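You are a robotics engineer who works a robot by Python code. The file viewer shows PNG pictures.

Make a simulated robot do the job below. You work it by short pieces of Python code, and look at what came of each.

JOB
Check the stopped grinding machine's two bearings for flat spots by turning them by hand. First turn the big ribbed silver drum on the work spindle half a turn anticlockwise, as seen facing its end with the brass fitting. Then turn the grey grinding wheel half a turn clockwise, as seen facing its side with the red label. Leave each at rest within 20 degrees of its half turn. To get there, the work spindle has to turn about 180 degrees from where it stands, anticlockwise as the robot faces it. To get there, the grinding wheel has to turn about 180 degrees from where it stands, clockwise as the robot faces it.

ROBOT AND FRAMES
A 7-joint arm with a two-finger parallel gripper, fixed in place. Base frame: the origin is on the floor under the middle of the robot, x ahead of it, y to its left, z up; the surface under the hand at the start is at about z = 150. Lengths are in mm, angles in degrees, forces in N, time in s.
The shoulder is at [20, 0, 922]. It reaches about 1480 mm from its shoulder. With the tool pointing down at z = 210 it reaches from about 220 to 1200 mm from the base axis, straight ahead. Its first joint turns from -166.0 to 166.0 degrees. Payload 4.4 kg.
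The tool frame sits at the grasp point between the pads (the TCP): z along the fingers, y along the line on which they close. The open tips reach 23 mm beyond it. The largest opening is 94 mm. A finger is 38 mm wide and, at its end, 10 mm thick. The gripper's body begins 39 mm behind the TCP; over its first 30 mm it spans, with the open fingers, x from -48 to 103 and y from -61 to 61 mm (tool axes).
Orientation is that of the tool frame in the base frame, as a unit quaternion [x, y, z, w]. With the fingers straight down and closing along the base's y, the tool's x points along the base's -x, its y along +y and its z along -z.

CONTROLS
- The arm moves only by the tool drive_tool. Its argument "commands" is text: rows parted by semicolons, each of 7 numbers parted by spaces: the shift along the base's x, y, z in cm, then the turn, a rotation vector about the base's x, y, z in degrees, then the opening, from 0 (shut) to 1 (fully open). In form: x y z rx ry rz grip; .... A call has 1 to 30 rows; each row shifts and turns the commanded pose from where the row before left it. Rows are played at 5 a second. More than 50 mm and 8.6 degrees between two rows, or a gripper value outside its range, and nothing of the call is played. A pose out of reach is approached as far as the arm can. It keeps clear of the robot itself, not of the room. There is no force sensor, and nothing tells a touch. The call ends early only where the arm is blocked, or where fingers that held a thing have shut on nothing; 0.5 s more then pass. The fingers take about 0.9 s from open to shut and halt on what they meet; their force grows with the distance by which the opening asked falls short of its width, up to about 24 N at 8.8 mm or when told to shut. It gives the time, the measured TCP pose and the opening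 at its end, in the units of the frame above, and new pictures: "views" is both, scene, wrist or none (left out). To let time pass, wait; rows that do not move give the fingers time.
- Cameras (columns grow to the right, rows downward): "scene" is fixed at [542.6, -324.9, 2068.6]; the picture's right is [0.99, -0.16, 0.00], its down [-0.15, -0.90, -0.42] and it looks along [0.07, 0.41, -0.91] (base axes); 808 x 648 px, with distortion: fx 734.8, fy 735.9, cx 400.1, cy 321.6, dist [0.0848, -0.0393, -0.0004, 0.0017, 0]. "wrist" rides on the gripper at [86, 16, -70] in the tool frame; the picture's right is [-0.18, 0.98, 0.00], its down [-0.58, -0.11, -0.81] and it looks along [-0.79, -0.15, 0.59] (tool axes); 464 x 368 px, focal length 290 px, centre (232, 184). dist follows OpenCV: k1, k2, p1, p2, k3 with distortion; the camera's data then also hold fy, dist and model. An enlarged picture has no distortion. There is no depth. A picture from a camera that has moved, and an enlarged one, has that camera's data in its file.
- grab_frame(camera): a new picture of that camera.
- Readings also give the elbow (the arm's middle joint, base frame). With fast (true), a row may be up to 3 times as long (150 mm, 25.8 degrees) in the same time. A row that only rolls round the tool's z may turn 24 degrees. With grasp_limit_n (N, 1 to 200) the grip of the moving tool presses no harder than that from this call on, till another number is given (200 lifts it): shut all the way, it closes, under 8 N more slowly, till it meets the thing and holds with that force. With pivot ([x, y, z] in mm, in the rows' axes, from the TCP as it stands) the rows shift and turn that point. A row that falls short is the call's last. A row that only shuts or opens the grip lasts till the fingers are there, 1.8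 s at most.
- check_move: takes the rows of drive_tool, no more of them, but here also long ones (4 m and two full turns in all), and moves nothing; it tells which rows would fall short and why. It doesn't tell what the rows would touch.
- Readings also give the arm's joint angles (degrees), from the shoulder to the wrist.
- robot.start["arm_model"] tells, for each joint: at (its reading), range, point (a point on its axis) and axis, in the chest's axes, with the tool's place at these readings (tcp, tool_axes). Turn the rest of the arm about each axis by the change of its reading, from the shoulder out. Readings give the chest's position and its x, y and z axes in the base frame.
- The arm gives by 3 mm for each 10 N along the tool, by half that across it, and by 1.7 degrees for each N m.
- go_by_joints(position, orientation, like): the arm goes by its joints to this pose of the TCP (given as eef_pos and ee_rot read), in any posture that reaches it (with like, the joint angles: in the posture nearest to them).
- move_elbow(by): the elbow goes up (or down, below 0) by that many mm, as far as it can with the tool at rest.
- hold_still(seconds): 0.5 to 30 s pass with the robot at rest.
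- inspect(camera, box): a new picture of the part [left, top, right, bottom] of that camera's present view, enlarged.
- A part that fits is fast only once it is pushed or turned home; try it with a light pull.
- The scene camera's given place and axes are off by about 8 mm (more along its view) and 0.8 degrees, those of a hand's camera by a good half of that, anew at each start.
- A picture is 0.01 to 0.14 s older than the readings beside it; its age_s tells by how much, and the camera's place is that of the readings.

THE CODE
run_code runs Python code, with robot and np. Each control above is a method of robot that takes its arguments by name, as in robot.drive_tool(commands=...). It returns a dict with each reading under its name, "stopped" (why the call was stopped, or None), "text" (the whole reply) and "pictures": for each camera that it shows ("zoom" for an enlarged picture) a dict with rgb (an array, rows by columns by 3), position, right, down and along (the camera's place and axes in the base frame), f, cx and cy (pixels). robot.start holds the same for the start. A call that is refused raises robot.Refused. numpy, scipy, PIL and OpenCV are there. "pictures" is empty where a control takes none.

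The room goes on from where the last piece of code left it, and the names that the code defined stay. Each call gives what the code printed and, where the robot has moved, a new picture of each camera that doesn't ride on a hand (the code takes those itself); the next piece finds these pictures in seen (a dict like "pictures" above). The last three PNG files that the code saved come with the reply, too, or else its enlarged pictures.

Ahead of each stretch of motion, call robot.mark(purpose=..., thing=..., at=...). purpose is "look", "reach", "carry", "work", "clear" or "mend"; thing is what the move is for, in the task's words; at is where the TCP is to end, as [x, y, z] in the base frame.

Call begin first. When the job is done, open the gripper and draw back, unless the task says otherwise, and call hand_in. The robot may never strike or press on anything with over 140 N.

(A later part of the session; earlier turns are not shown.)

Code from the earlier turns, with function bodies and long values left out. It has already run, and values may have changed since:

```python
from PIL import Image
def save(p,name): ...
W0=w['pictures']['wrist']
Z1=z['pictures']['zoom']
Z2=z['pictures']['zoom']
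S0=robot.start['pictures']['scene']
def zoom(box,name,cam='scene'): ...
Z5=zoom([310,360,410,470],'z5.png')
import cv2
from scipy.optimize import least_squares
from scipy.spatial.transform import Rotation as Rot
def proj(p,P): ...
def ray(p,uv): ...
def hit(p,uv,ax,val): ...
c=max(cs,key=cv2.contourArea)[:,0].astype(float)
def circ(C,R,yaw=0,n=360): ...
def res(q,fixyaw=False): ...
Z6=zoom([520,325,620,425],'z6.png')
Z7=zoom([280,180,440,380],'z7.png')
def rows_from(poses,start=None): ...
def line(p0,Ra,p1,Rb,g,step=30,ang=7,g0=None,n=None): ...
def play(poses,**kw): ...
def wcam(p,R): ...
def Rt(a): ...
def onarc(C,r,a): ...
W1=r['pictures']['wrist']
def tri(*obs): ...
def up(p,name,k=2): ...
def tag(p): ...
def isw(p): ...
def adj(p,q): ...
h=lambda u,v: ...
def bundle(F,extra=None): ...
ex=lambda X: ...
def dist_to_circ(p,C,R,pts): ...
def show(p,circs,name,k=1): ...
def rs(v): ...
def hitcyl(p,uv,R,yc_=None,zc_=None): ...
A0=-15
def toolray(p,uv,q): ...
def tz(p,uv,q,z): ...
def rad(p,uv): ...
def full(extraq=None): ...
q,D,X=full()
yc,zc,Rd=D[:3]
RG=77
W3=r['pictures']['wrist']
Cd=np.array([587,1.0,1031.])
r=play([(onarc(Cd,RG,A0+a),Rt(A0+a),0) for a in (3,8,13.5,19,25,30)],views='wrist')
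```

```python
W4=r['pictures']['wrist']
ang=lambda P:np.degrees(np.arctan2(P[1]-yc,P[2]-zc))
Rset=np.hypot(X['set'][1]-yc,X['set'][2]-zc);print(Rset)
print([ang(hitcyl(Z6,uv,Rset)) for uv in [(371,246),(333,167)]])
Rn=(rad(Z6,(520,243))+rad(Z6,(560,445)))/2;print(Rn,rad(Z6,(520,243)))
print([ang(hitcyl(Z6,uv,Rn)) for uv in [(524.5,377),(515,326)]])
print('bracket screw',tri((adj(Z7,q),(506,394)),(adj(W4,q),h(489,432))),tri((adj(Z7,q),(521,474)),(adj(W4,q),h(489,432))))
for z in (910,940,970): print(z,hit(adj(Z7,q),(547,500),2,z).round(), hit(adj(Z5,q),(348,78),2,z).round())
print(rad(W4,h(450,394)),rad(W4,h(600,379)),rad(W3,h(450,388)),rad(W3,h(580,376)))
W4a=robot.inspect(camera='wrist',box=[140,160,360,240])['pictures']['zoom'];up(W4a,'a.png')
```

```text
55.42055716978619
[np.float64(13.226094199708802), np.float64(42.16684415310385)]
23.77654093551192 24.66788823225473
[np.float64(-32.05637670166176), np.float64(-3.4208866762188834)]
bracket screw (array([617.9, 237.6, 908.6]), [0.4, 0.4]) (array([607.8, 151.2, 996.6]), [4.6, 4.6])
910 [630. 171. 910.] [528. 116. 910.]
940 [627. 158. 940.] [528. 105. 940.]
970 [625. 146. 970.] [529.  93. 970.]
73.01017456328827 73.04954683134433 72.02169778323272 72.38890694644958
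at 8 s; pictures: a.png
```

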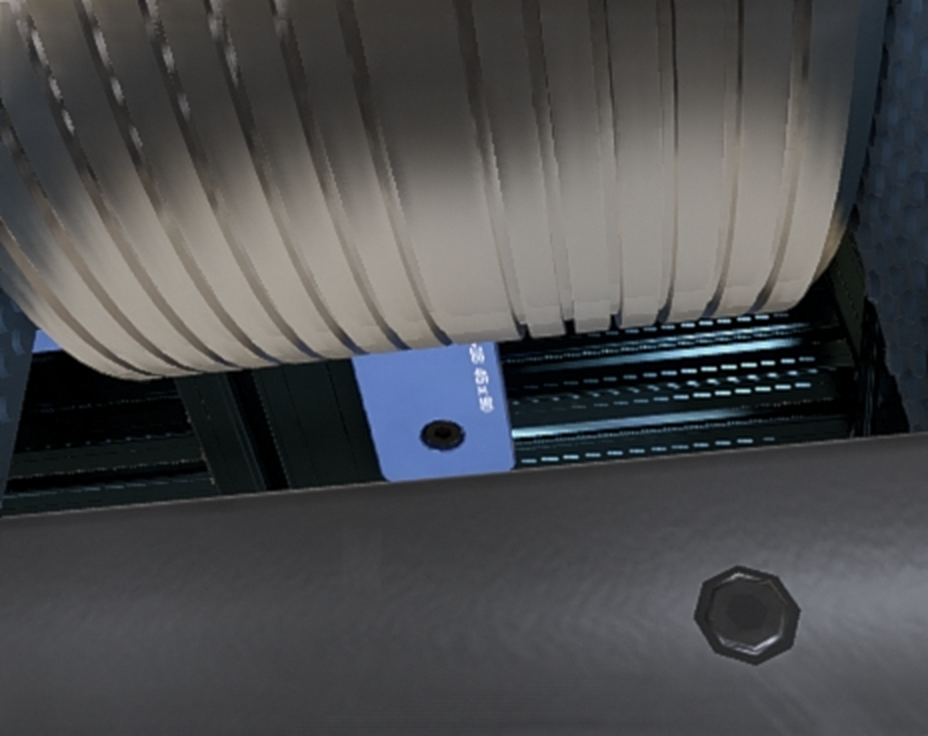

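```python
A1=A0+91
robot.mark(purpose='work',thing='big ribbed silver drum',at=list(onarc(Cd,RG,A1).round()))
r=play([(onarc(Cd,RG,A0+a),Rt(A0+a),0) for a in (34,40,46,52,58,64,70,76,82,87.5,91)],views='wrist')
W5=r['pictures']['wrist'];up(W5,'a.png')
Z6e=zoom([520,325,620,425],'z6.png')
Z1e=zoom([310,330,490,490],'zp.png')
```

```text
time_s: 10.1
eef_pos: [586.1, 75.5, 1049.8]
ee_rot: [-0.554, 0.556, -0.438, -0.438]
gripper_width: 85.9
joint angles: [-23.7, -1.8, 28.3, 114.0, -63.3, 94.0, -35.8]
elbow: [186.6, 72.7, 1538.6]
joints allow a turn about the tool's z of: [220.0, -130.0]
chest position: [0.0, 0.3, 922.0]
chest axes: [[1.0, 0.0, 0.0], [0.0, 1.0, 0.0], [0.0, 0.0, 1.0]]
err [-0.9 -0.2  0.2] [-0.56 -0.1  -0.13]
at 10 s; pictures: scene, a.png, z6.png, zp.png
```

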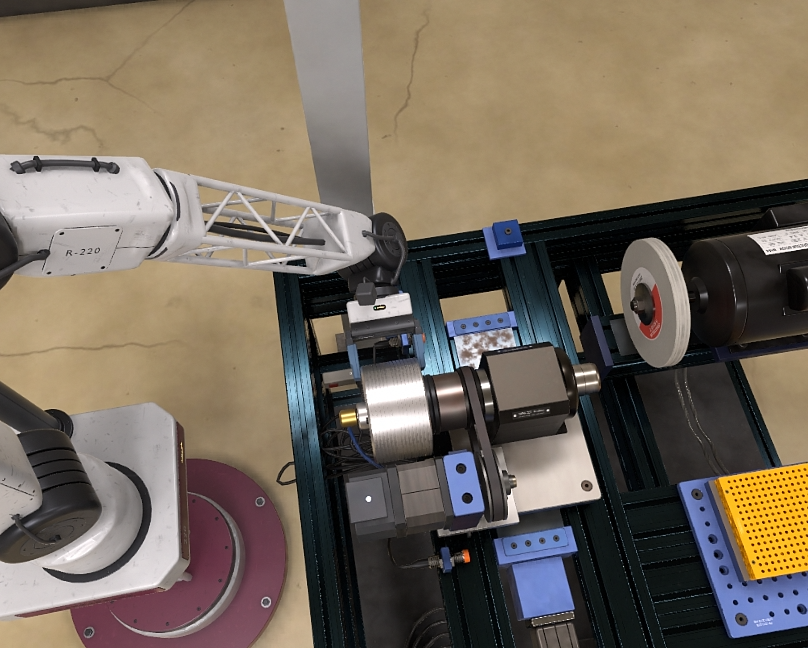

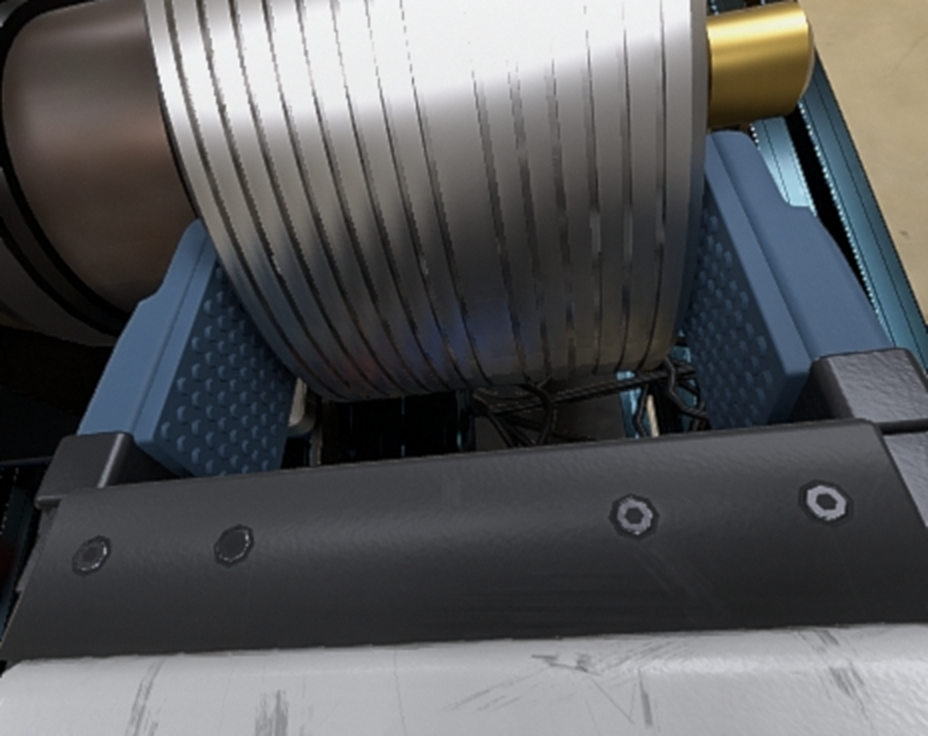

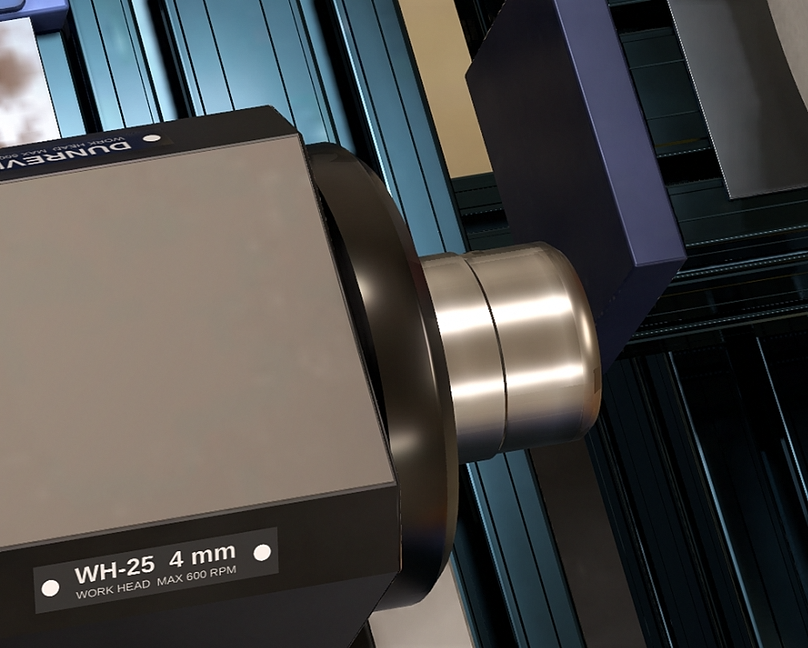

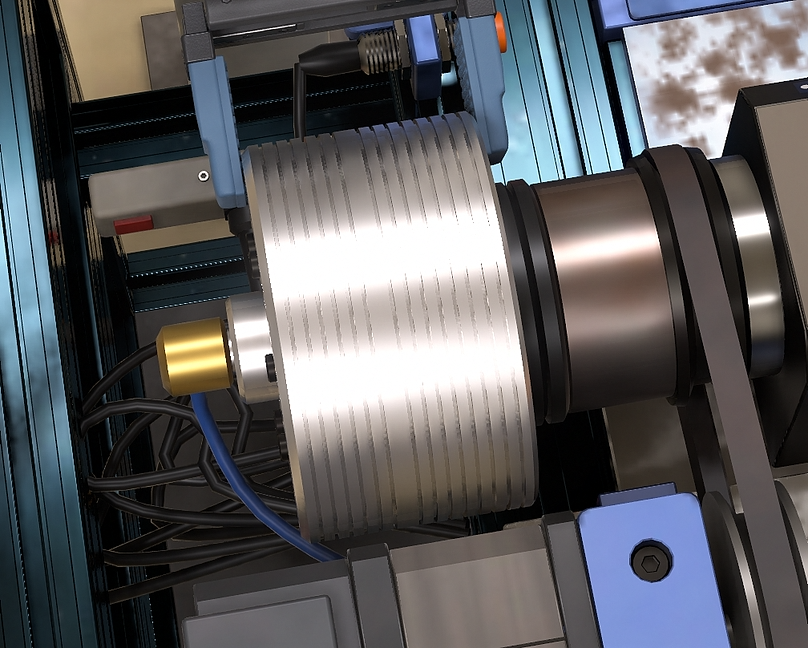

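```python
print('screws',[ang(hitcyl(Z1,uv,40)) for uv in [(262,311),(270,367)]])
robot.mark(purpose='clear',thing='big ribbed silver drum',at=list(onarc(Cd,104,A1).round()))
r=play([(onarc(Cd,RG,A1),Rt(A1),1)])
Cd=np.array([587.2,1.0,1031.])
robot.mark(purpose='reach',thing='big ribbed silver drum',at=list(onarc(Cd,RG,A0).round()))
path=[(90,A1),(102,A1-2)]+[(106,a) for a in np.linspace(A1-9,A0+7,11)]+[(103,A0+1.5),(95,A0),(85,A0),(RG,A0)]
r=play([(onarc(Cd,rr,a),Rt(a),1) for rr,a in path],views='wrist')
up(r['pictures']['wrist'],'a.png')
Z6f=zoom([520,325,620,425],'z6.png')
print(np.abs(Z6f['rgb'].astype(int)-Z6e['rgb'])[230:460,420:610].mean())
```

```text
screws [np.float64(-0.02840093370292607), np.float64(-28.668360880882197)]
time_s: 10.8
eef_pos: [587.3, 77.2, 1047.7]
ee_rot: [-0.557, 0.557, -0.436, -0.435]
gripper_width: 93.9
joint angles: [-23.7, -1.8, 28.3, 113.9, -63.0, 93.6, -35.7]
elbow: [186.8, 73.7, 1538.6]
joints allow a turn about the tool's z of: [220.0, -130.0]
chest position: [0.0, 0.3, 922.0]
chest axes: [[1.0, 0.0, 0.0], [0.0, 1.0, 0.0], [0.0, 0.0, 1.0]]
err [ 0.3  1.5 -1.9] [-0.04 -0.06  0.05]
time_s: 14.7
eef_pos: [586.7, -16.6, 1104.1]
ee_rot: [0.703, -0.699, -0.092, -0.093]
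gripper_width: 93.9
joint angles: [6.4, -12.9, 21.5, 115.0, 17.5, 59.4, -106.0]
elbow: [43.1, -1.1, 1578.4]
joints allow a turn about the tool's z of: [270.0, -60.0]
chest position: [0.0, 0.3, 922.0]
chest axes: [[1.0, 0.0, 0.0], [0.0, 1.0, 0.0], [0.0, 0.0, 1.0]]
err [-0.5  2.3 -1.3] [ 0.03 -0.12  0.31]
0.9678871090770405
at 15 s; pictures: scene, a.png, z6.png
```

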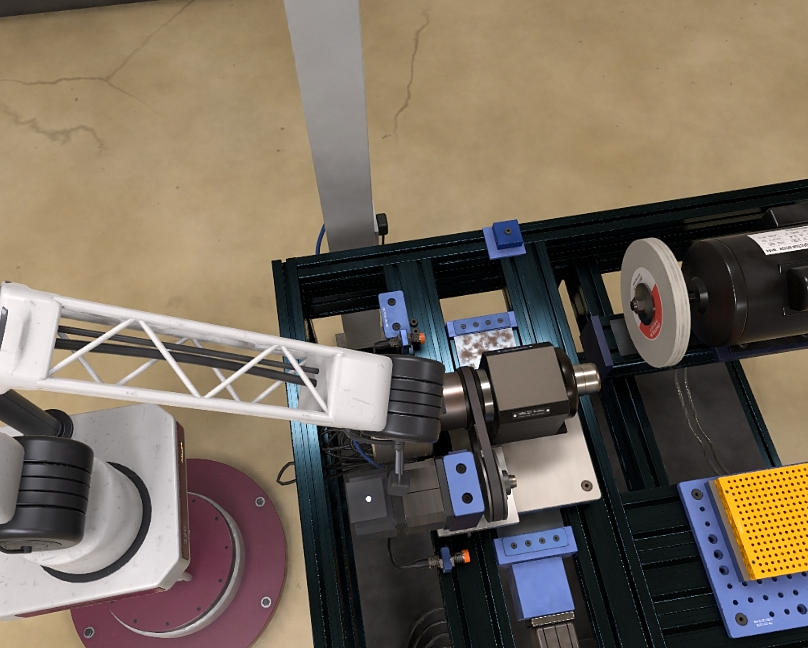

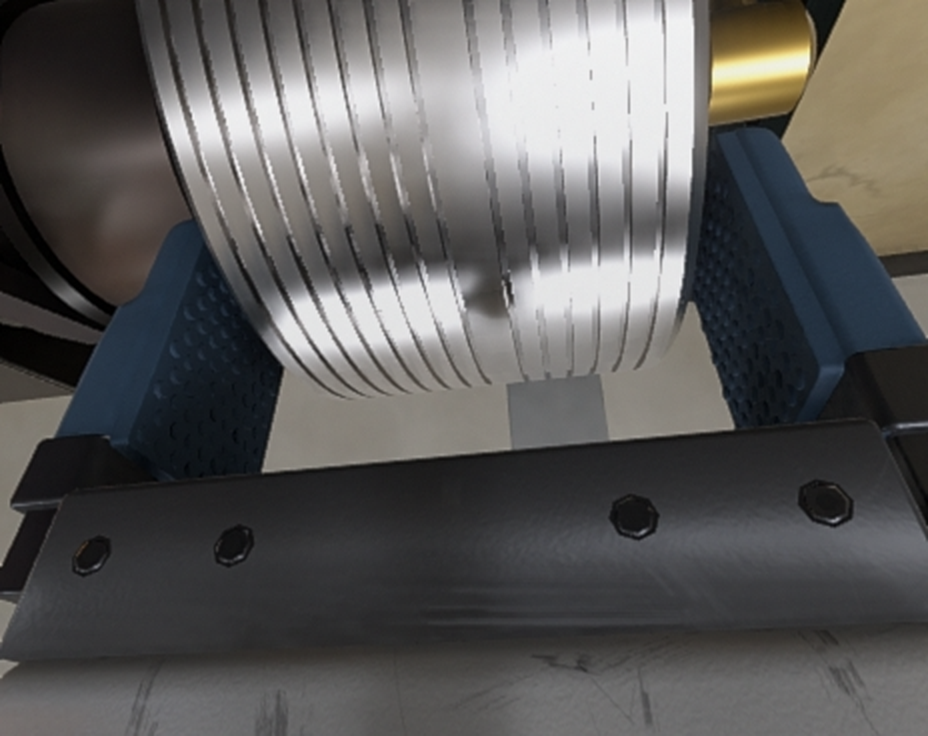

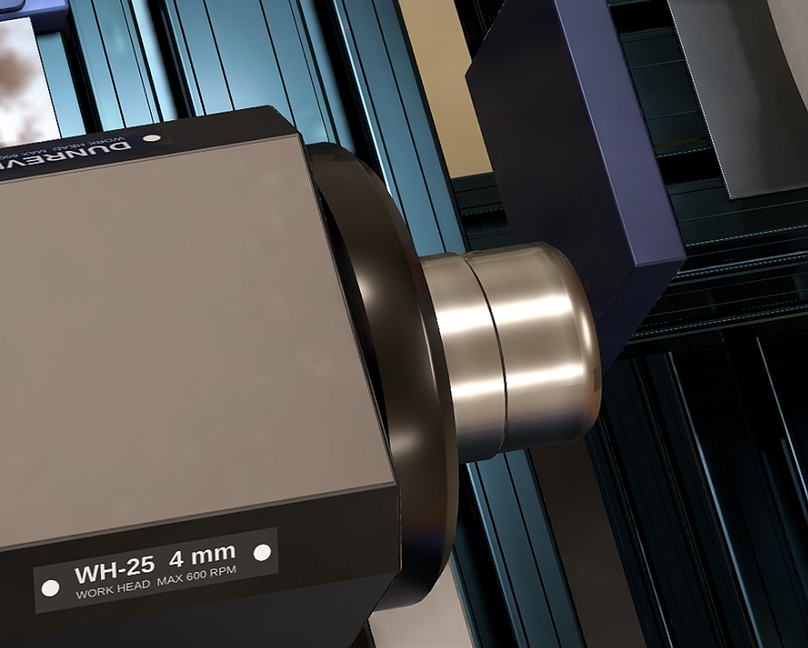

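```python
r=play([(onarc(Cd,RG,A0),Rt(A0),0)])
assert 83<r['gripper_width']<88
A2=A0+89
robot.mark(purpose='work',thing='big ribbed silver drum',at=list(onarc(Cd,RG,A2).round()))
r=play([(onarc(Cd,RG,A0+a),Rt(A0+a),0) for a in [3,*np.linspace(8,81,13),86,89]],views='wrist')
Z6g=zoom([520,325,620,425],'z6.png')
Z1g=zoom([310,330,490,490],'zp.png')
Z2g=zoom([580,220,760,380],'z2.png')
```

```text
time_s: 15.7
eef_pos: [587.0, -16.5, 1104.1]
ee_rot: [0.703, -0.699, -0.092, -0.093]
gripper_width: 85.9
joint angles: [6.4, -12.9, 21.5, 115.0, 17.5, 59.4, -105.9]
elbow: [43.1, -1.1, 1578.4]
joints allow a turn about the tool's z of: [270.0, -60.0]
chest position: [0.0, 0.3, 922.0]
chest axes: [[1.0, 0.0, 0.0], [0.0, 1.0, 0.0], [0.0, 0.0, 1.0]]
err [-0.2  2.4 -1.3] [ 0.03 -0.12  0.31]
time_s: 19.3
eef_pos: [586.1, 74.7, 1053.7]
ee_rot: [0.564, -0.562, 0.429, 0.427]
gripper_width: 85.8
joint angles: [-23.5, -2.5, 28.2, 113.8, -62.3, 92.6, -36.6]
elbow: [182.0, 73.9, 1544.7]
joints allow a turn about the tool's z of: [220.0, -130.0]
chest position: [0.0, 0.3, 922.0]
chest axes: [[1.0, 0.0, 0.0], [0.0, 1.0, 0.0], [0.0, 0.0, 1.0]]
err [-1.1 -0.3  1.5] [-0.49 -0.03  0.23]
at 19 s; pictures: scene, z6.png, zp.png, z2.png
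```

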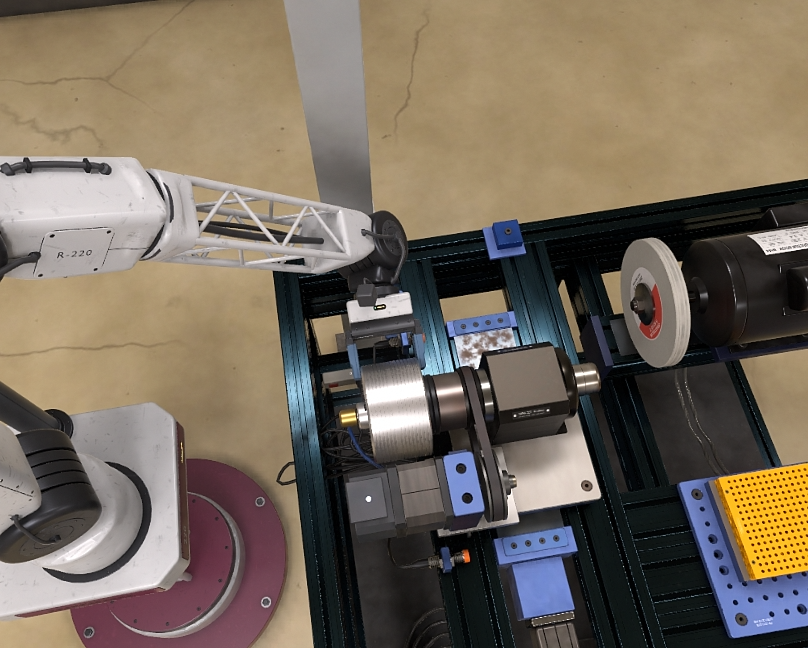

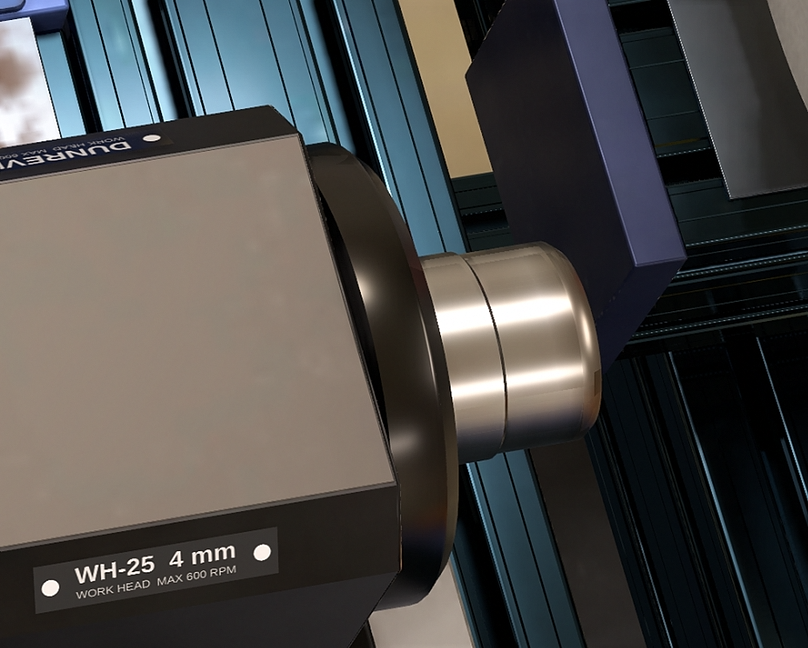

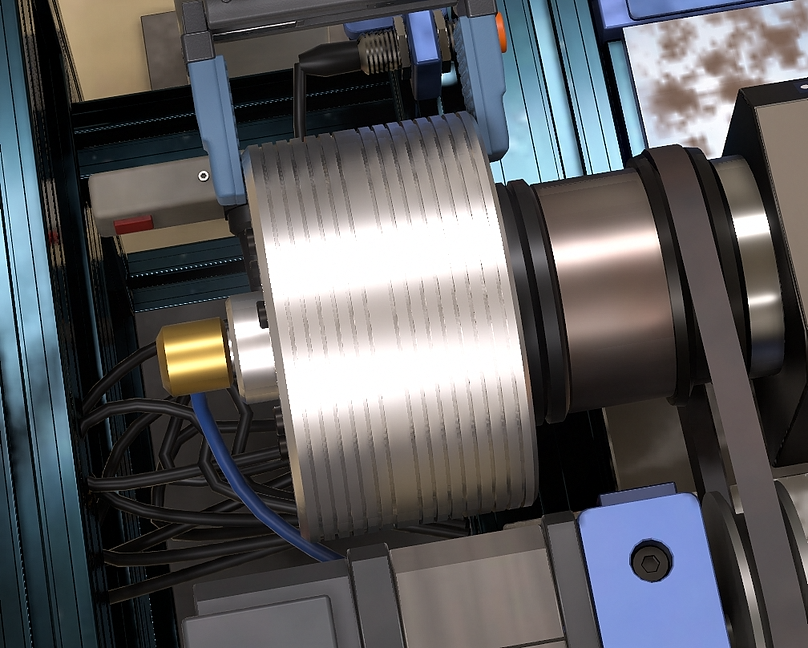

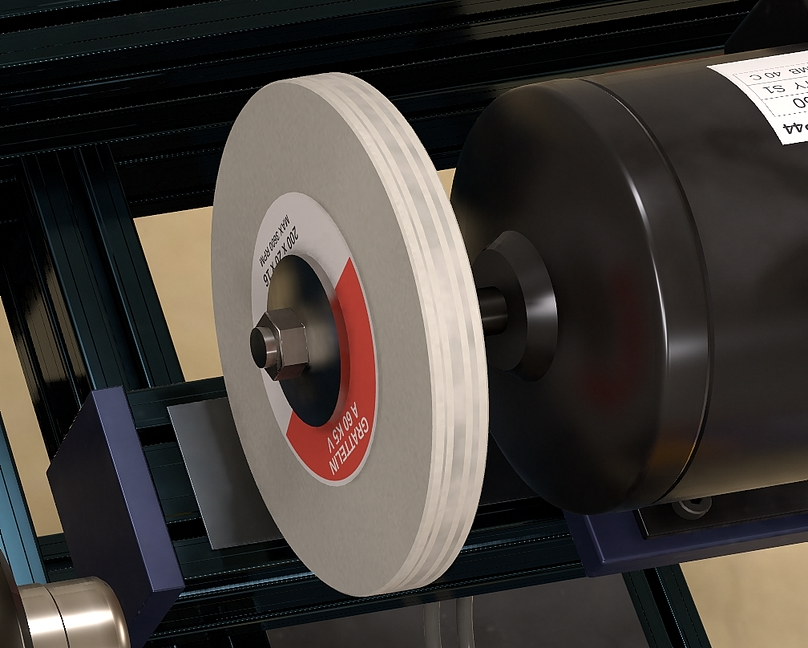

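```python
print('drum screw',ang(hitcyl(Z1,(263,314),40)))
Z2a=adj(Z2,q)
def resw(v):
    a=np.array([np.cos(v[4]),np.sin(v[4]),0])
    pts=np.r_[proj(Z2a,circ(v[:3],100,v[4])),proj(Z2a,circ(v[:3]+a*v[3],100,v[4]))].astype(np.float32)
    hh=cv2.convexHull(pts)
    return np.array([cv2.pointPolygonTest(hh,(float(u),float(w_)),True) for u,w_ in c[::4]])
s=least_squares(resw,[1003,110,1032,20,0.005],loss='soft_l1',diff_step=1e-3,x_scale=[1,1,1,1,.01]);print(s.x,np.degrees(s.x[4]))
print('motor nose',hitcyl(Z2,(507,305),8,108,1032),'cap',hitcyl(Z2,(670,350),80,108,1032))
Zy=zoom([660,450,808,648],'a.png')
W1y={**W1}; im=Image.fromarray(W1['rgb']).crop((0,90,110,240)).resize((660,900),Image.LANCZOS); im.save('b.png')
Image.fromarray(W0['rgb']).crop((150,180,390,240)).resize((1440,360),Image.LANCZOS).save('c.png')
Sa=adj(S0,q)
for z in (900,930,960,1000): print(z,[hit(Sa,uv,2,z).round() for uv in [(716,478),(752,579),(679,483),(601,316),(614,366)]])
```

```text
drum screw -1.605517108815927
[9.99199952e+02 1.04279647e+02 1.04159137e+03 1.87747671e+01
 3.25552219e-03] 0.18652768173186227
motor nose [1077.6  106.3 1039.8] cap [1102.5   56.6 1093.3]
900 [array([1075., -150.,  900.]), array([1074., -301.,  900.]), array([1015., -149.,  900.]), array([977., 153., 900.]), array([973.,  59., 900.])]
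930 [array([1061., -154.,  930.]), array([1060., -302.,  930.]), array([1003., -153.,  930.]), array([966., 141., 930.]), array([962.,  49., 930.])]
960 [array([1047., -159.,  960.]), array([1046., -302.,  960.]), array([ 991., -158.,  960.]), array([955., 128., 960.]), array([951.,  39., 960.])]
1000 [array([1029., -165., 1000.]), array([1028., -303., 1000.]), array([ 975., -164., 1000.]), array([ 940.,  112., 1000.]), array([ 936.,   26., 1000.])]
at 19 s; pictures: a.png, b.png, c.png
```

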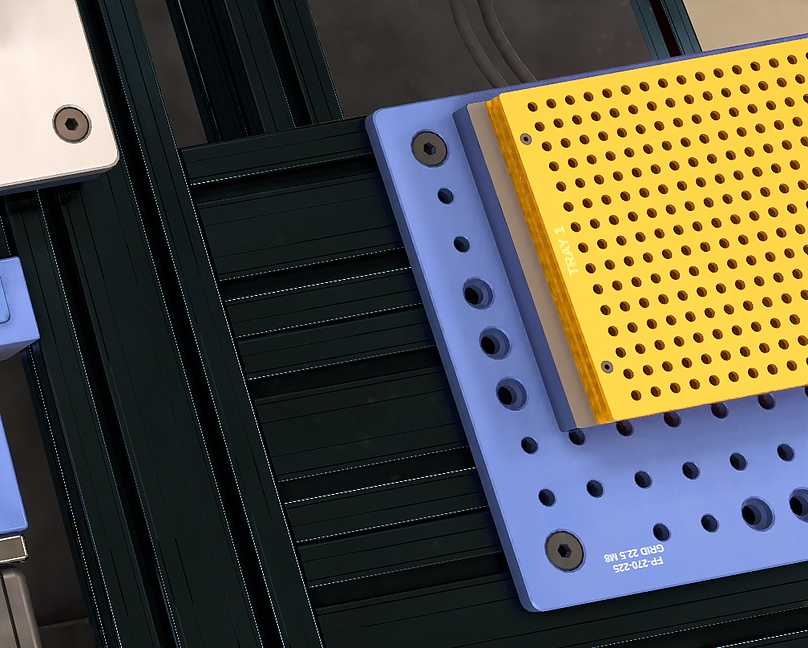

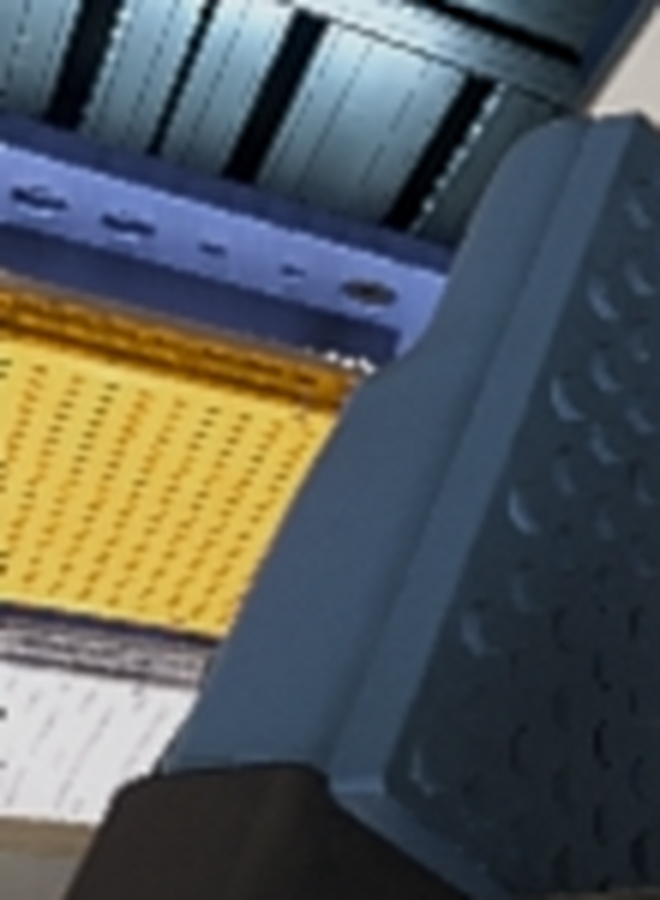

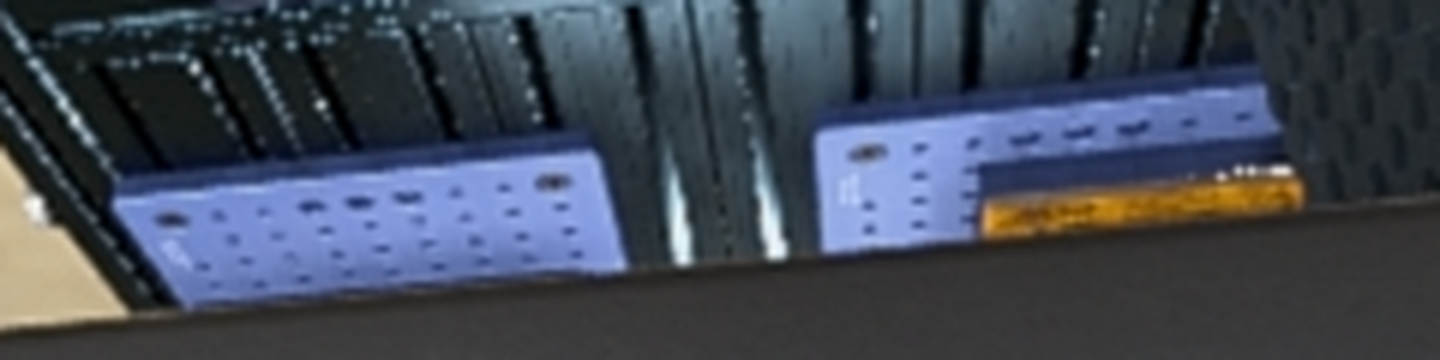

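```python
print('plate screw',tri((adj(Zy,q),(429,148)),(adj(W1,q),(368/6,90+291/6))))
print('tray screw',tri((adj(Zy,q),(526,139)),(adj(W1,q),(303/6,90+412/6))))
Cw=np.array([1011,107,1034.]); RW=90
def chk(poses):
    return robot.check_move(commands=rows_from(poses))['text']
for B0 in (90,95,100,105):
    ps=[(onarc(Cd,125,A2),Rt(A2),1),(np.array([800,215,1080]),Rt((A2+B0)/2),1),(onarc(Cw,150,B0),Rt(B0),.5),(onarc(Cw,RW,B0),Rt(B0),.5)]+[(onarc(Cw,RW,a),Rt(a),0) for a in np.linspace(B0,B0-180,19)[1:]]+[(onarc(Cw,150,B0-180),Rt(B0-180),1)]
    print(B0,chk(ps))
AM=robot.start['arm_model']
def fk(j):
    Rr=Rot.identity();t=np.zeros(3);pts=[]
    for i in range(7):
        P=Rr.apply(AM['point'][i])+t;ax=Rr.apply(AM['axis'][i]);pts.append(P+[0,0,922])
        d=Rot.from_rotvec(ax/np.linalg.norm(ax)*np.radians(j[i]-AM['at'][i]));Rr=d*Rr;t=d.apply(t-P)+P
    return Rr.apply(AM['tcp'])+t+[0,0,922],Rr*Rot.from_matrix(np.array(AM['tool_axes']).T),np.array(pts)
print(fk(r['joint angles'])[0],r['eef_pos'])
def ik(p,R,j0):
    def f(j):
        P,Q,_=fk(j);return np.r_[P-p,(Q*R.inv()).as_rotvec(degrees=True)*5,(j-j0)*0.02]
    return least_squares(f,j0).x
j=np.array(r['joint angles'])
for rr,a in [(150,100),(150,95),(RW,100),(RW,95),(RW,90),(RW,60),(RW,30),(RW,0),(RW,-30),(RW,-60),(RW,-80),(RW,-90)]:
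    j=ik(onarc(Cw,rr,a),Rt(a),j);print(rr,a,j.round(),fk(j)[2][[3,5]].round().tolist())
```

```text
plate screw (array([1031.3, -171.5,  913.1]), [0.3, 0.3])
tray screw (array([1062.3, -178.9,  946.7]), [0.3, 0.3])
90 every row is in reach
95 every row is in reach
100 every row is in reach
105 would fall short: row 3 (row 3: joint 6 at its end (1 is at the shoulder); short by 47.0 mm and 3.0 degrees; another posture of the arm reaches the last pose)
[ 587.5144746    76.03686835 1053.06430088] [586.1, 74.7, 1053.7]
150 100 [-23.  43.  15.  68. -84. 115. -55.] [[521.0, 217.0, 1303.0], [1011.0, 429.0, 977.0]]
150 95 [-24.  42.  14.  67. -81. 112. -55.] [[513.0, 215.0, 1316.0], [1011.0, 433.0, 1006.0]]
90 100 [-20.  41.  16.  70. -86. 112. -54.] [[516.0, 185.0, 1324.0], [1011.0, 370.0, 988.0]]
90 95 [-21.  40.  15.  70. -82. 110. -54.] [[509.0, 184.0, 1334.0], [1011.0, 373.0, 1011.0]]
90 90 [-21.  39.  15.  70. -78. 107. -54.] [[502.0, 182.0, 1344.0], [1011.0, 374.0, 1034.0]]
90 60 [-19.  34.  13.  70. -55.  92. -58.] [[461.0, 151.0, 1400.0], [1011.0, 338.0, 1168.0]]
90 30 [-14.  29.  12.  71. -30.  78. -68.] [[428.0, 99.0, 1443.0], [1011.0, 240.0, 1265.0]]
90 0 [ -6.  26.  12.  72.   0.  70. -84.] [[410.0, 42.0, 1464.0], [1011.0, 107.0, 1301.0]]
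90 -30 [   2.   25.   14.   73.   32.   71. -103.] [[416.0, -11.0, 1458.0], [1011.0, -27.0, 1265.0]]
90 -60 [   7.   28.   17.   74.   60.   81. -119.] [[446.0, -53.0, 1427.0], [1011.0, -124.0, 1167.0]]
90 -80 [   9.   30.   20.   75.   77.   92. -125.] [[476.0, -72.0, 1394.0], [1011.0, -156.0, 1080.0]]
90 -90 [   9.   32.   21.   75.   84.   97. -128.] [[492.0, -76.0, 1374.0], [1011.0, -160.0, 1034.0]]
at 19 s; pictures: scene
```

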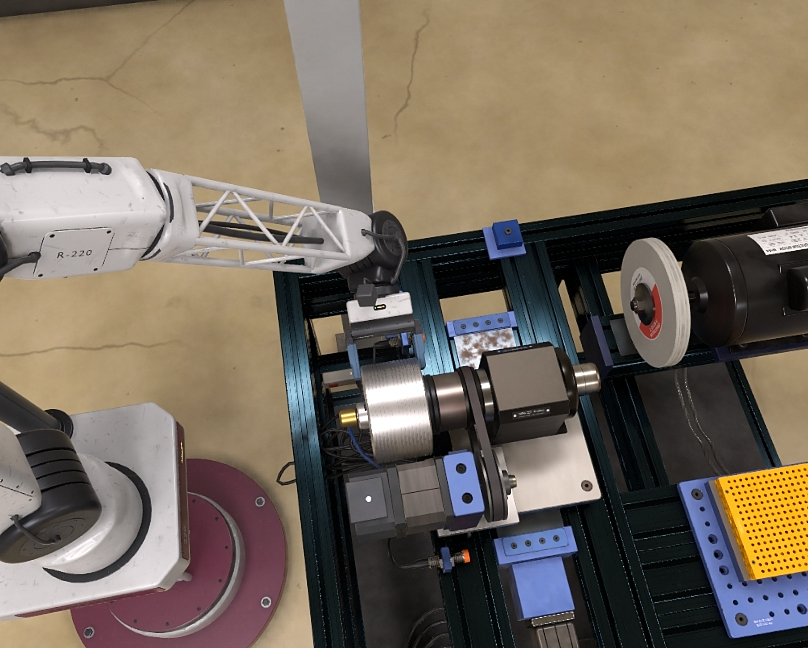

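```python
B0=95
robot.mark(purpose='clear',thing='big ribbed silver drum',at=list(onarc(Cd,108,A2).round()))
r=play([(onarc(Cd,RG,A2),Rt(A2),1),(onarc(Cd,90,A2),Rt(A2),1),(onarc(Cd,108,A2),Rt(A2),1)])
P0=onarc(Cd,108,A2);P3=onarc(Cw,150,B0);P1=onarc(Cd,220,A2);P2=np.array([800,275,1050.])
tt=np.linspace(0,1,400)[:,None];B=(1-tt)**3*P0+3*tt*(1-tt)**2*P1+3*tt**2*(1-tt)*P2+tt**3*P3
sl=np.r_[0,np.cumsum(np.linalg.norm(np.diff(B,axis=0),axis=1))]
st=np.array([20,32]+[42]*10+[32,20,10.]);fr=np.cumsum(st)/st.sum();print(sl[-1],st.sum())
ps=[(np.array([np.interp(f*sl[-1],sl,B[:,k]) for k in range(3)]),Rt(A2+(B0-A2)*f),float(np.clip(1-0.5*(f-0.15)/0.6,0.5,1))) for f in fr]
t=chk(ps);print(t);assert t.startswith('every')
robot.mark(purpose='reach',thing='grey grinding wheel',at=list(onarc(Cw,RW,B0).round()))
r=play(ps,views='wrist')
W6=r['pictures']['wrist']
show(W6,[([1001,107,1034],100),([1021,107,1034],100)],'a.png',2)
Z1h=zoom([310,330,490,490],'zp.png')
Z2h=zoom([540,130,790,380],'z2.png')
```

```text
time_s: 20.5
eef_pos: [585.3, 106.6, 1059.3]
ee_rot: [0.565, -0.564, 0.426, 0.425]
gripper_width: 93.9
joint angles: [-26.1, -1.9, 27.7, 112.7, -60.0, 94.2, -36.5]
elbow: [181.9, 80.0, 1542.6]
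joints allow a turn about the tool's z of: [210.0, -130.0]
chest position: [0.0, 0.2, 922.0]
chest axes: [[1.0, -0.0001, 0.0], [0.0001, 1.0, 0.0], [0.0, 0.0, 1.0]]
err [-1.9  1.8 -1.5] [-0.02 -0.02  0.11]
491.63130832151774 534.0
every row is in reach
time_s: 23.9
eef_pos: [1010.0, 257.5, 1019.4]
ee_rot: [0.476, -0.481, 0.519, 0.522]
gripper_width: 46.2
joint angles: [-23.6, 41.8, 15.9, 66.3, -80.2, 112.5, -54.9]
elbow: [508.6, 218.3, 1311.1]
joints allow a turn about the tool's z of: [230.0, -110.0]
chest position: [0.0, 0.3, 922.0]
chest axes: [[1.0, 0.0, 0.0], [0.0, 1.0, 0.0], [0.0, 0.0, 1.0]]
err [-1.   1.1 -1.5] [ 0.19 -0.13 -0.45]
at 24 s; pictures: scene, a.png, zp.png, z2.png
```

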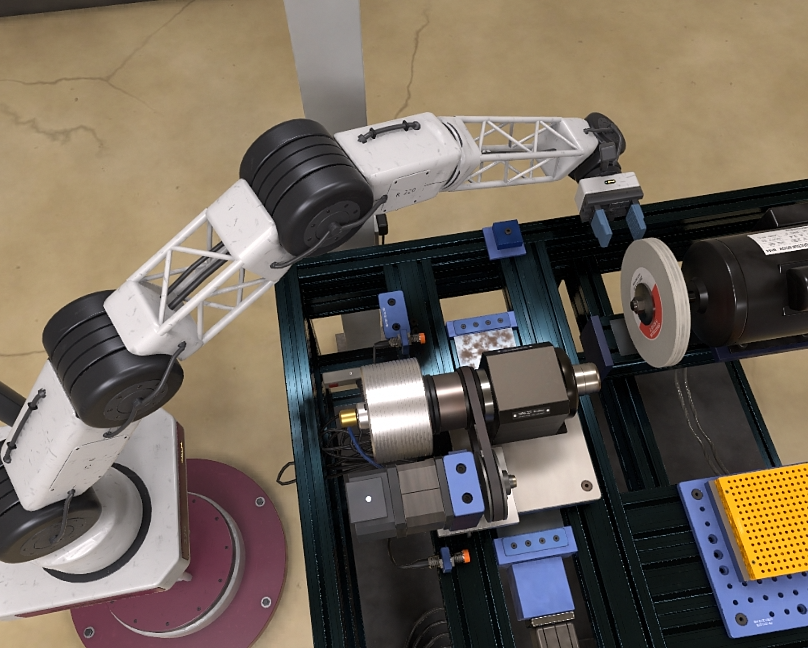

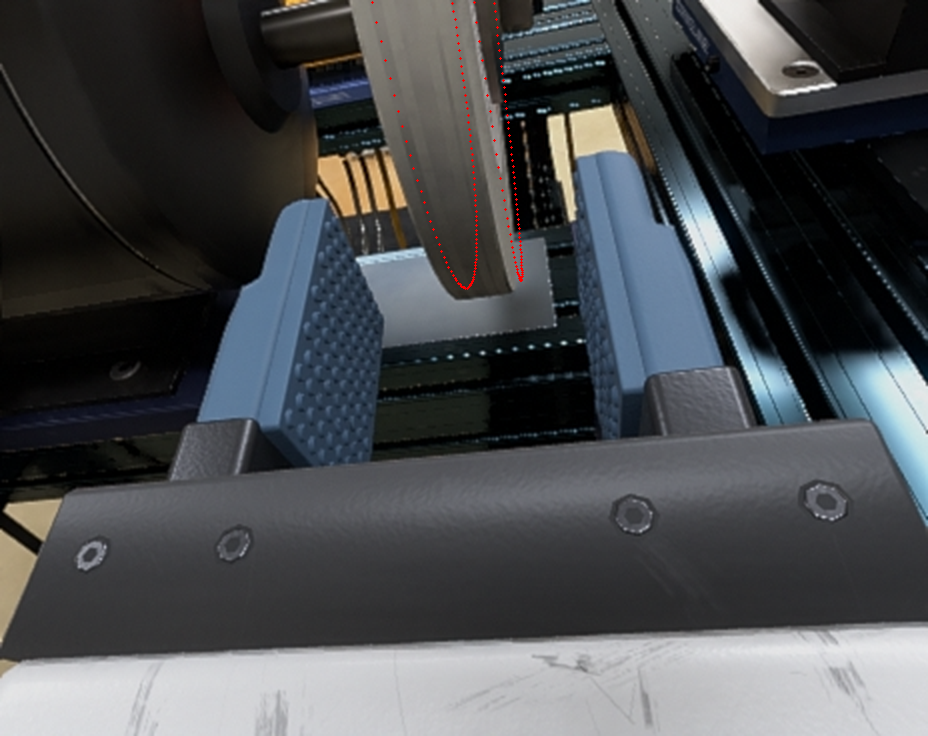

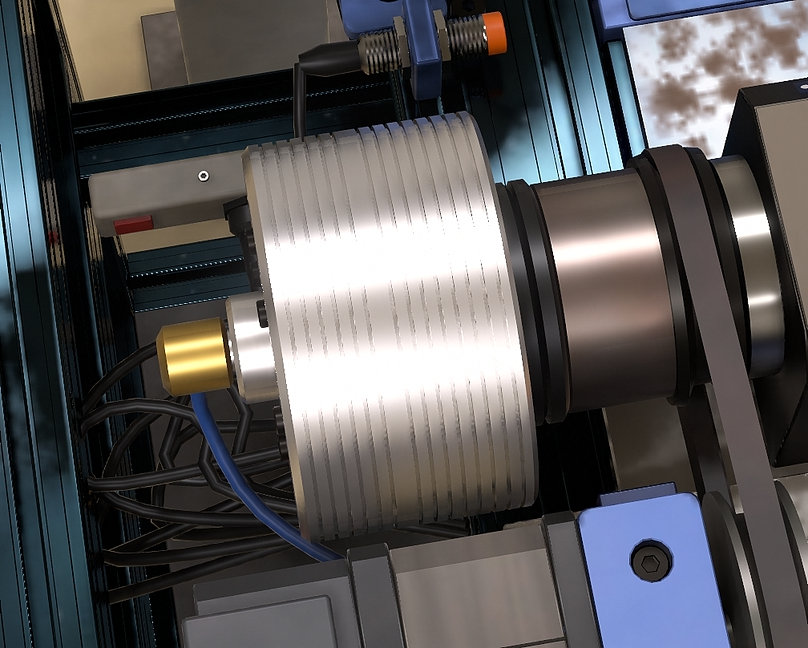

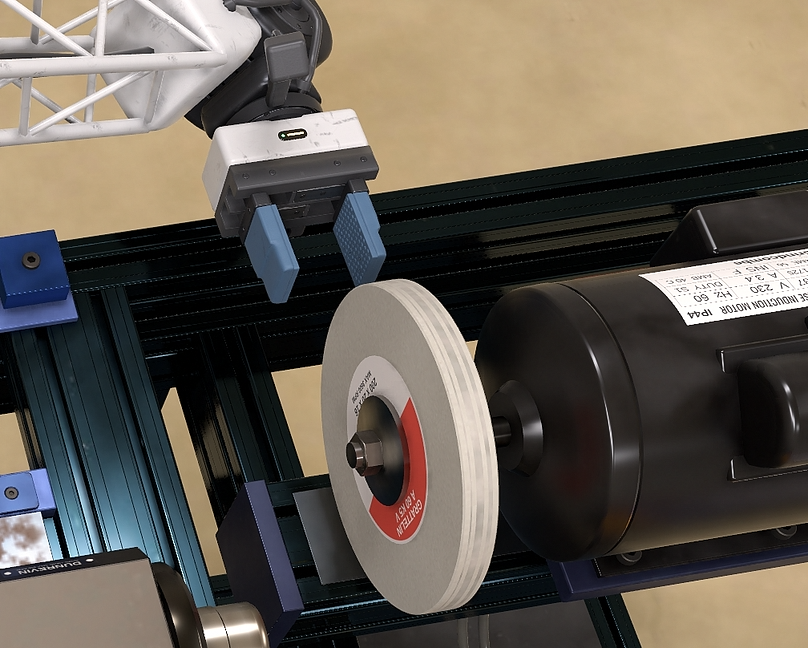

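```python
W6a=robot.inspect(camera='wrist',box=[110,0,310,160])['pictures']['zoom'];up(W6a,'a.png')
Zf=robot.inspect(camera='scene',box=[570,180,680,270])['pictures']['zoom']
T6=Rot.from_quat(r['ee_rot']);P6=np.array(r['eef_pos'])
o=Zf['rgb'].copy()
tp=np.array([[sx*18.5,sy*23.1,22.5] for sx in (1,-1) for sy in (1,-1)])
uv=proj(adj(Zf,q),T6.apply(tp)+P6);print(uv.round())
for u,v in uv: cv2.circle(o,(int(u),int(v)),3,(255,0,0),-1)
Image.fromarray(o).save('b.png')
```

```text
[[328. 380.]
 [525. 352.]
 [290. 474.]
 [482. 447.]]
at 24 s; pictures: a.png, b.png
```

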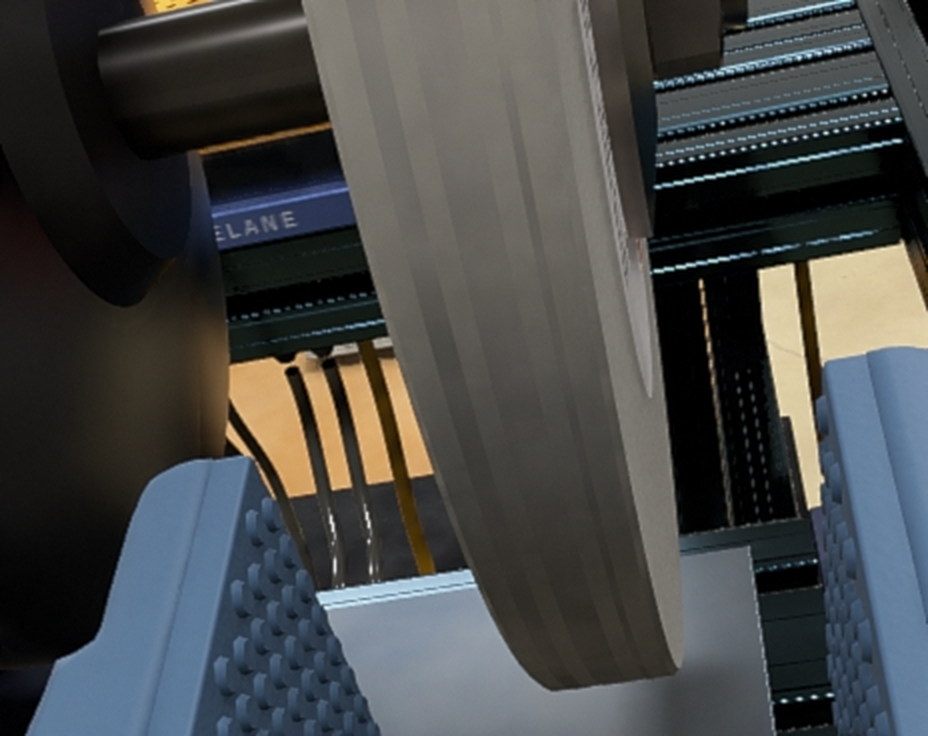

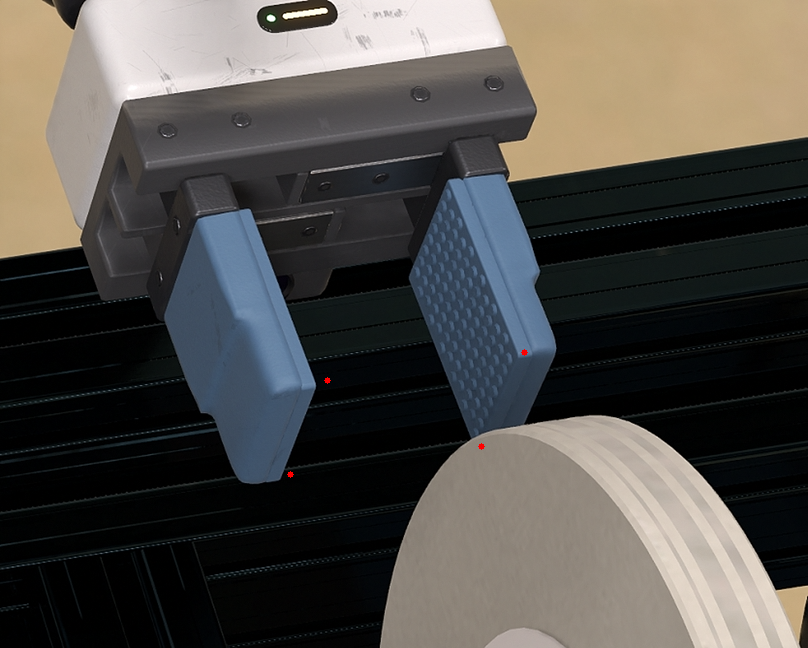

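```python
Z2b=dict(Z2a); k=Z2['f']/Zf['f']; Z2b['cx']+=-10*k; Z2b['cy']+=5*k
Wa=adj(W6a,q)
def tang(a,uv,v):
    d=ray(a,uv);n=np.cross(d,[1,0,0]);n/=np.linalg.norm(n);return abs((np.array([0,v[0],v[1]])-a['position'])@n)
def rs(v):
    dd=np.array([(lambda d:(np.array([0,v[0],v[1]])-Z2b['position'])@(np.cross(d,[1,0,0])/np.linalg.norm(np.cross(d,[1,0,0]))))(ray(Z2b,t)) for t in c[::3]])
    return [dd.max()+.2-v[2],-dd.min()+.2-v[2],tang(Wa,h(570,689),v)-v[2],tang(Wa,h(660,677),v)-v[2],
      tang(Wa,h(170,13),v)-v[3],tang(Wa,h(210,148),v)-v[3],tang(Wa,h(325,124),v)-v[3],tang(Z2b,(490,286),v)-v[3],tang(Z2b,(495,334),v)-v[3]]
s=least_squares(rs,[107,1034,100,8]);print(s.x.round(1),np.round(s.fun,1))
yw,zw,Rw=s.x[:3]
print('front',[hitcyl(W6a,h(*uv),Rw,yw,zw) for uv in [(540,50),(570,240),(615,450),(655,610)]])
print('back',[hitcyl(W6a,h(*uv),Rw,yw,zw) for uv in [(312,50),(358,230),(432,475),(490,610)]])
Q=hit(Z2b,(211,270),1,yw);print(Q)
```

```text
[ 109.3 1031.4  101.     9.3] [ 0.4  0.4 -0.4 -0.4 -0.5  0.3  0.1  0.2 -0.1]
front [array([1005.5,  207.1, 1056.5]), array([1005.7,  209.8, 1041.2]), array([1005. ,  209.5, 1018.3]), array([1004.3,  201.4,  989.8])]
back [array([1025.1,  206.3, 1059.8]), array([1025. ,  209.3, 1045.4]), array([1024.9,  209.5, 1018.8]), array([1024.2,  203.6,  995.2])]
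[ 942.12384195  109.31566947 1110.23084424]
at 24 s; pictures: none, as the robot has not moved
```

```python
Cw=np.array([1014.5,108,1032.5]); RW=88
robot.mark(purpose='reach',thing='grey grinding wheel',at=list(onarc(Cw,RW,B0).round()))
r=play([(onarc(Cw,rr,B0),Rt(B0),0.5) for rr in (137,119,101,RW)]+[(onarc(Cw,RW,B0),Rt(B0),0)],views='wrist')
up(r['pictures']['wrist'],'a.png')
Z2i=zoom([580,220,760,380],'z2.png')
arc=[B0-a for a in [3,*np.linspace(8,172,27),177,180]]
print(chk([(onarc(Cw,RW,a),Rt(a),0) for a in arc]))
```

```text
time_s: 26.0
eef_pos: [1016.0, 198.1, 1022.7]
ee_rot: [0.479, -0.479, 0.52, 0.52]
gripper_width: 21.2
joint angles: [-20.5, 39.7, 16.7, 68.7, -81.8, 109.4, -54.2]
elbow: [511.9, 187.3, 1326.9]
joints allow a turn about the tool's z of: [230.0, -110.0]
chest position: [0.0, 0.3, 922.0]
chest axes: [[1.0, 0.0, -0.0001], [0.0, 1.0, 0.0], [0.0001, 0.0, 1.0]]
err [ 1.5  2.4 -2.1] [0.3 0.  0. ]
every row is in reach
at 26 s; pictures: scene, a.png, z2.png
```

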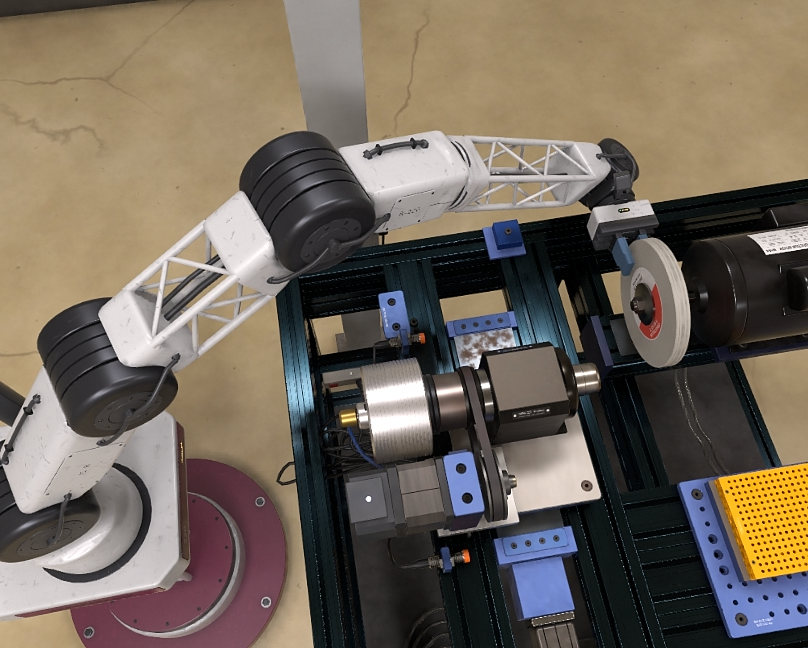

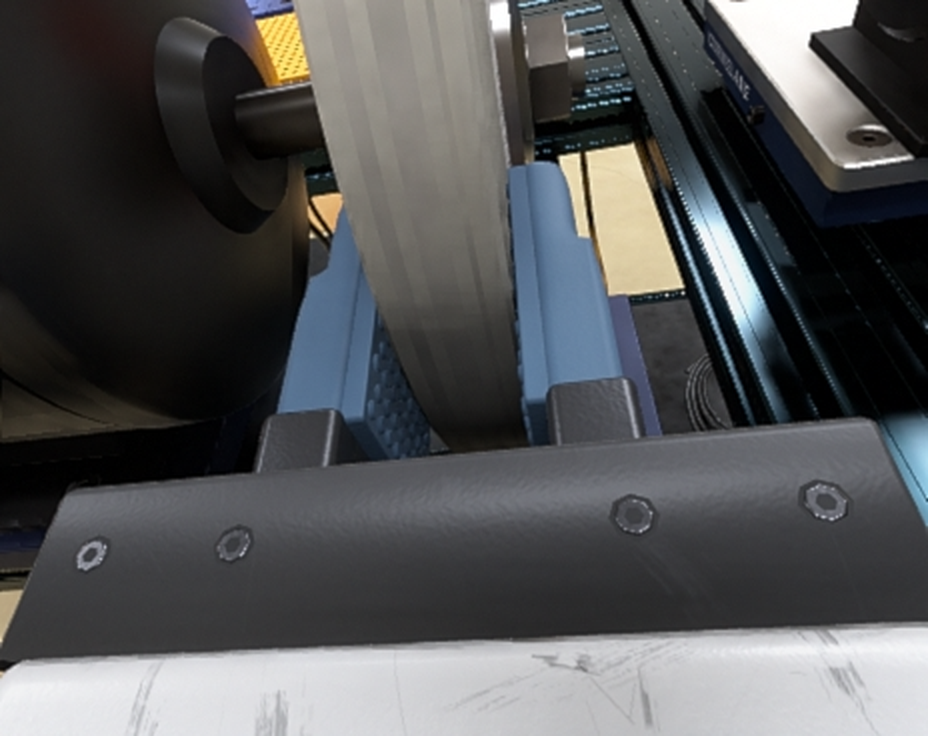

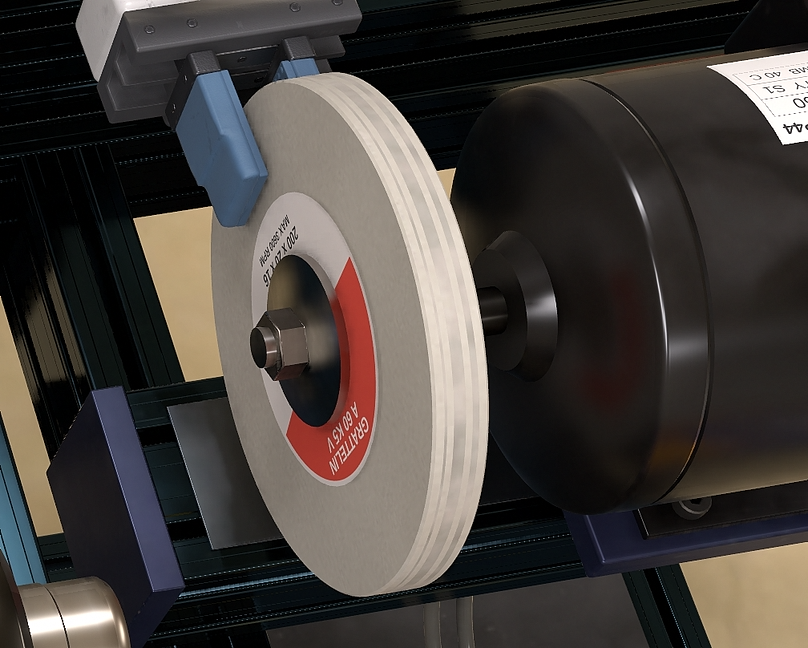

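```python
W7=r['pictures']['wrist']
print('blue plate corner',tri((Z2b,(185,588)),(adj(W7,q),h(626,296))))
Cw=np.array([1015,108,1032.5])
robot.mark(purpose='work',thing='grey grinding wheel',at=list(onarc(Cw,RW,B0-180).round()))
r=play([(onarc(Cw,RW,B0-a),Rt(B0-a),0) for a in [3,*np.linspace(8,110,18),115]],views='wrist')
up(r['pictures']['wrist'],'a.png')
Z2j=zoom([580,220,760,380],'z2.png')
```

```text
blue plate corner (array([966.6,  61. , 905.4]), [7.3, 7.3])
time_s: 30.4
eef_pos: [1015.3, 80.6, 1115.9]
ee_rot: [0.696, -0.695, -0.127, -0.127]
gripper_width: 21.2
joint angles: [-1.0, 25.1, 14.2, 71.7, 22.1, 70.1, -96.8]
elbow: [414.7, 6.7, 1458.1]
joints allow a turn about the tool's z of: [260.0, -70.0]
chest position: [0.0, 0.4, 922.0]
chest axes: [[1.0, 0.0002, 0.0], [-0.0002, 1.0, 0.0], [0.0, 0.0, 1.0]]
err [0.3 2.7 0.7] [ 0.7  -0.01  0.08]
at 30 s; pictures: scene, a.png, z2.png
```

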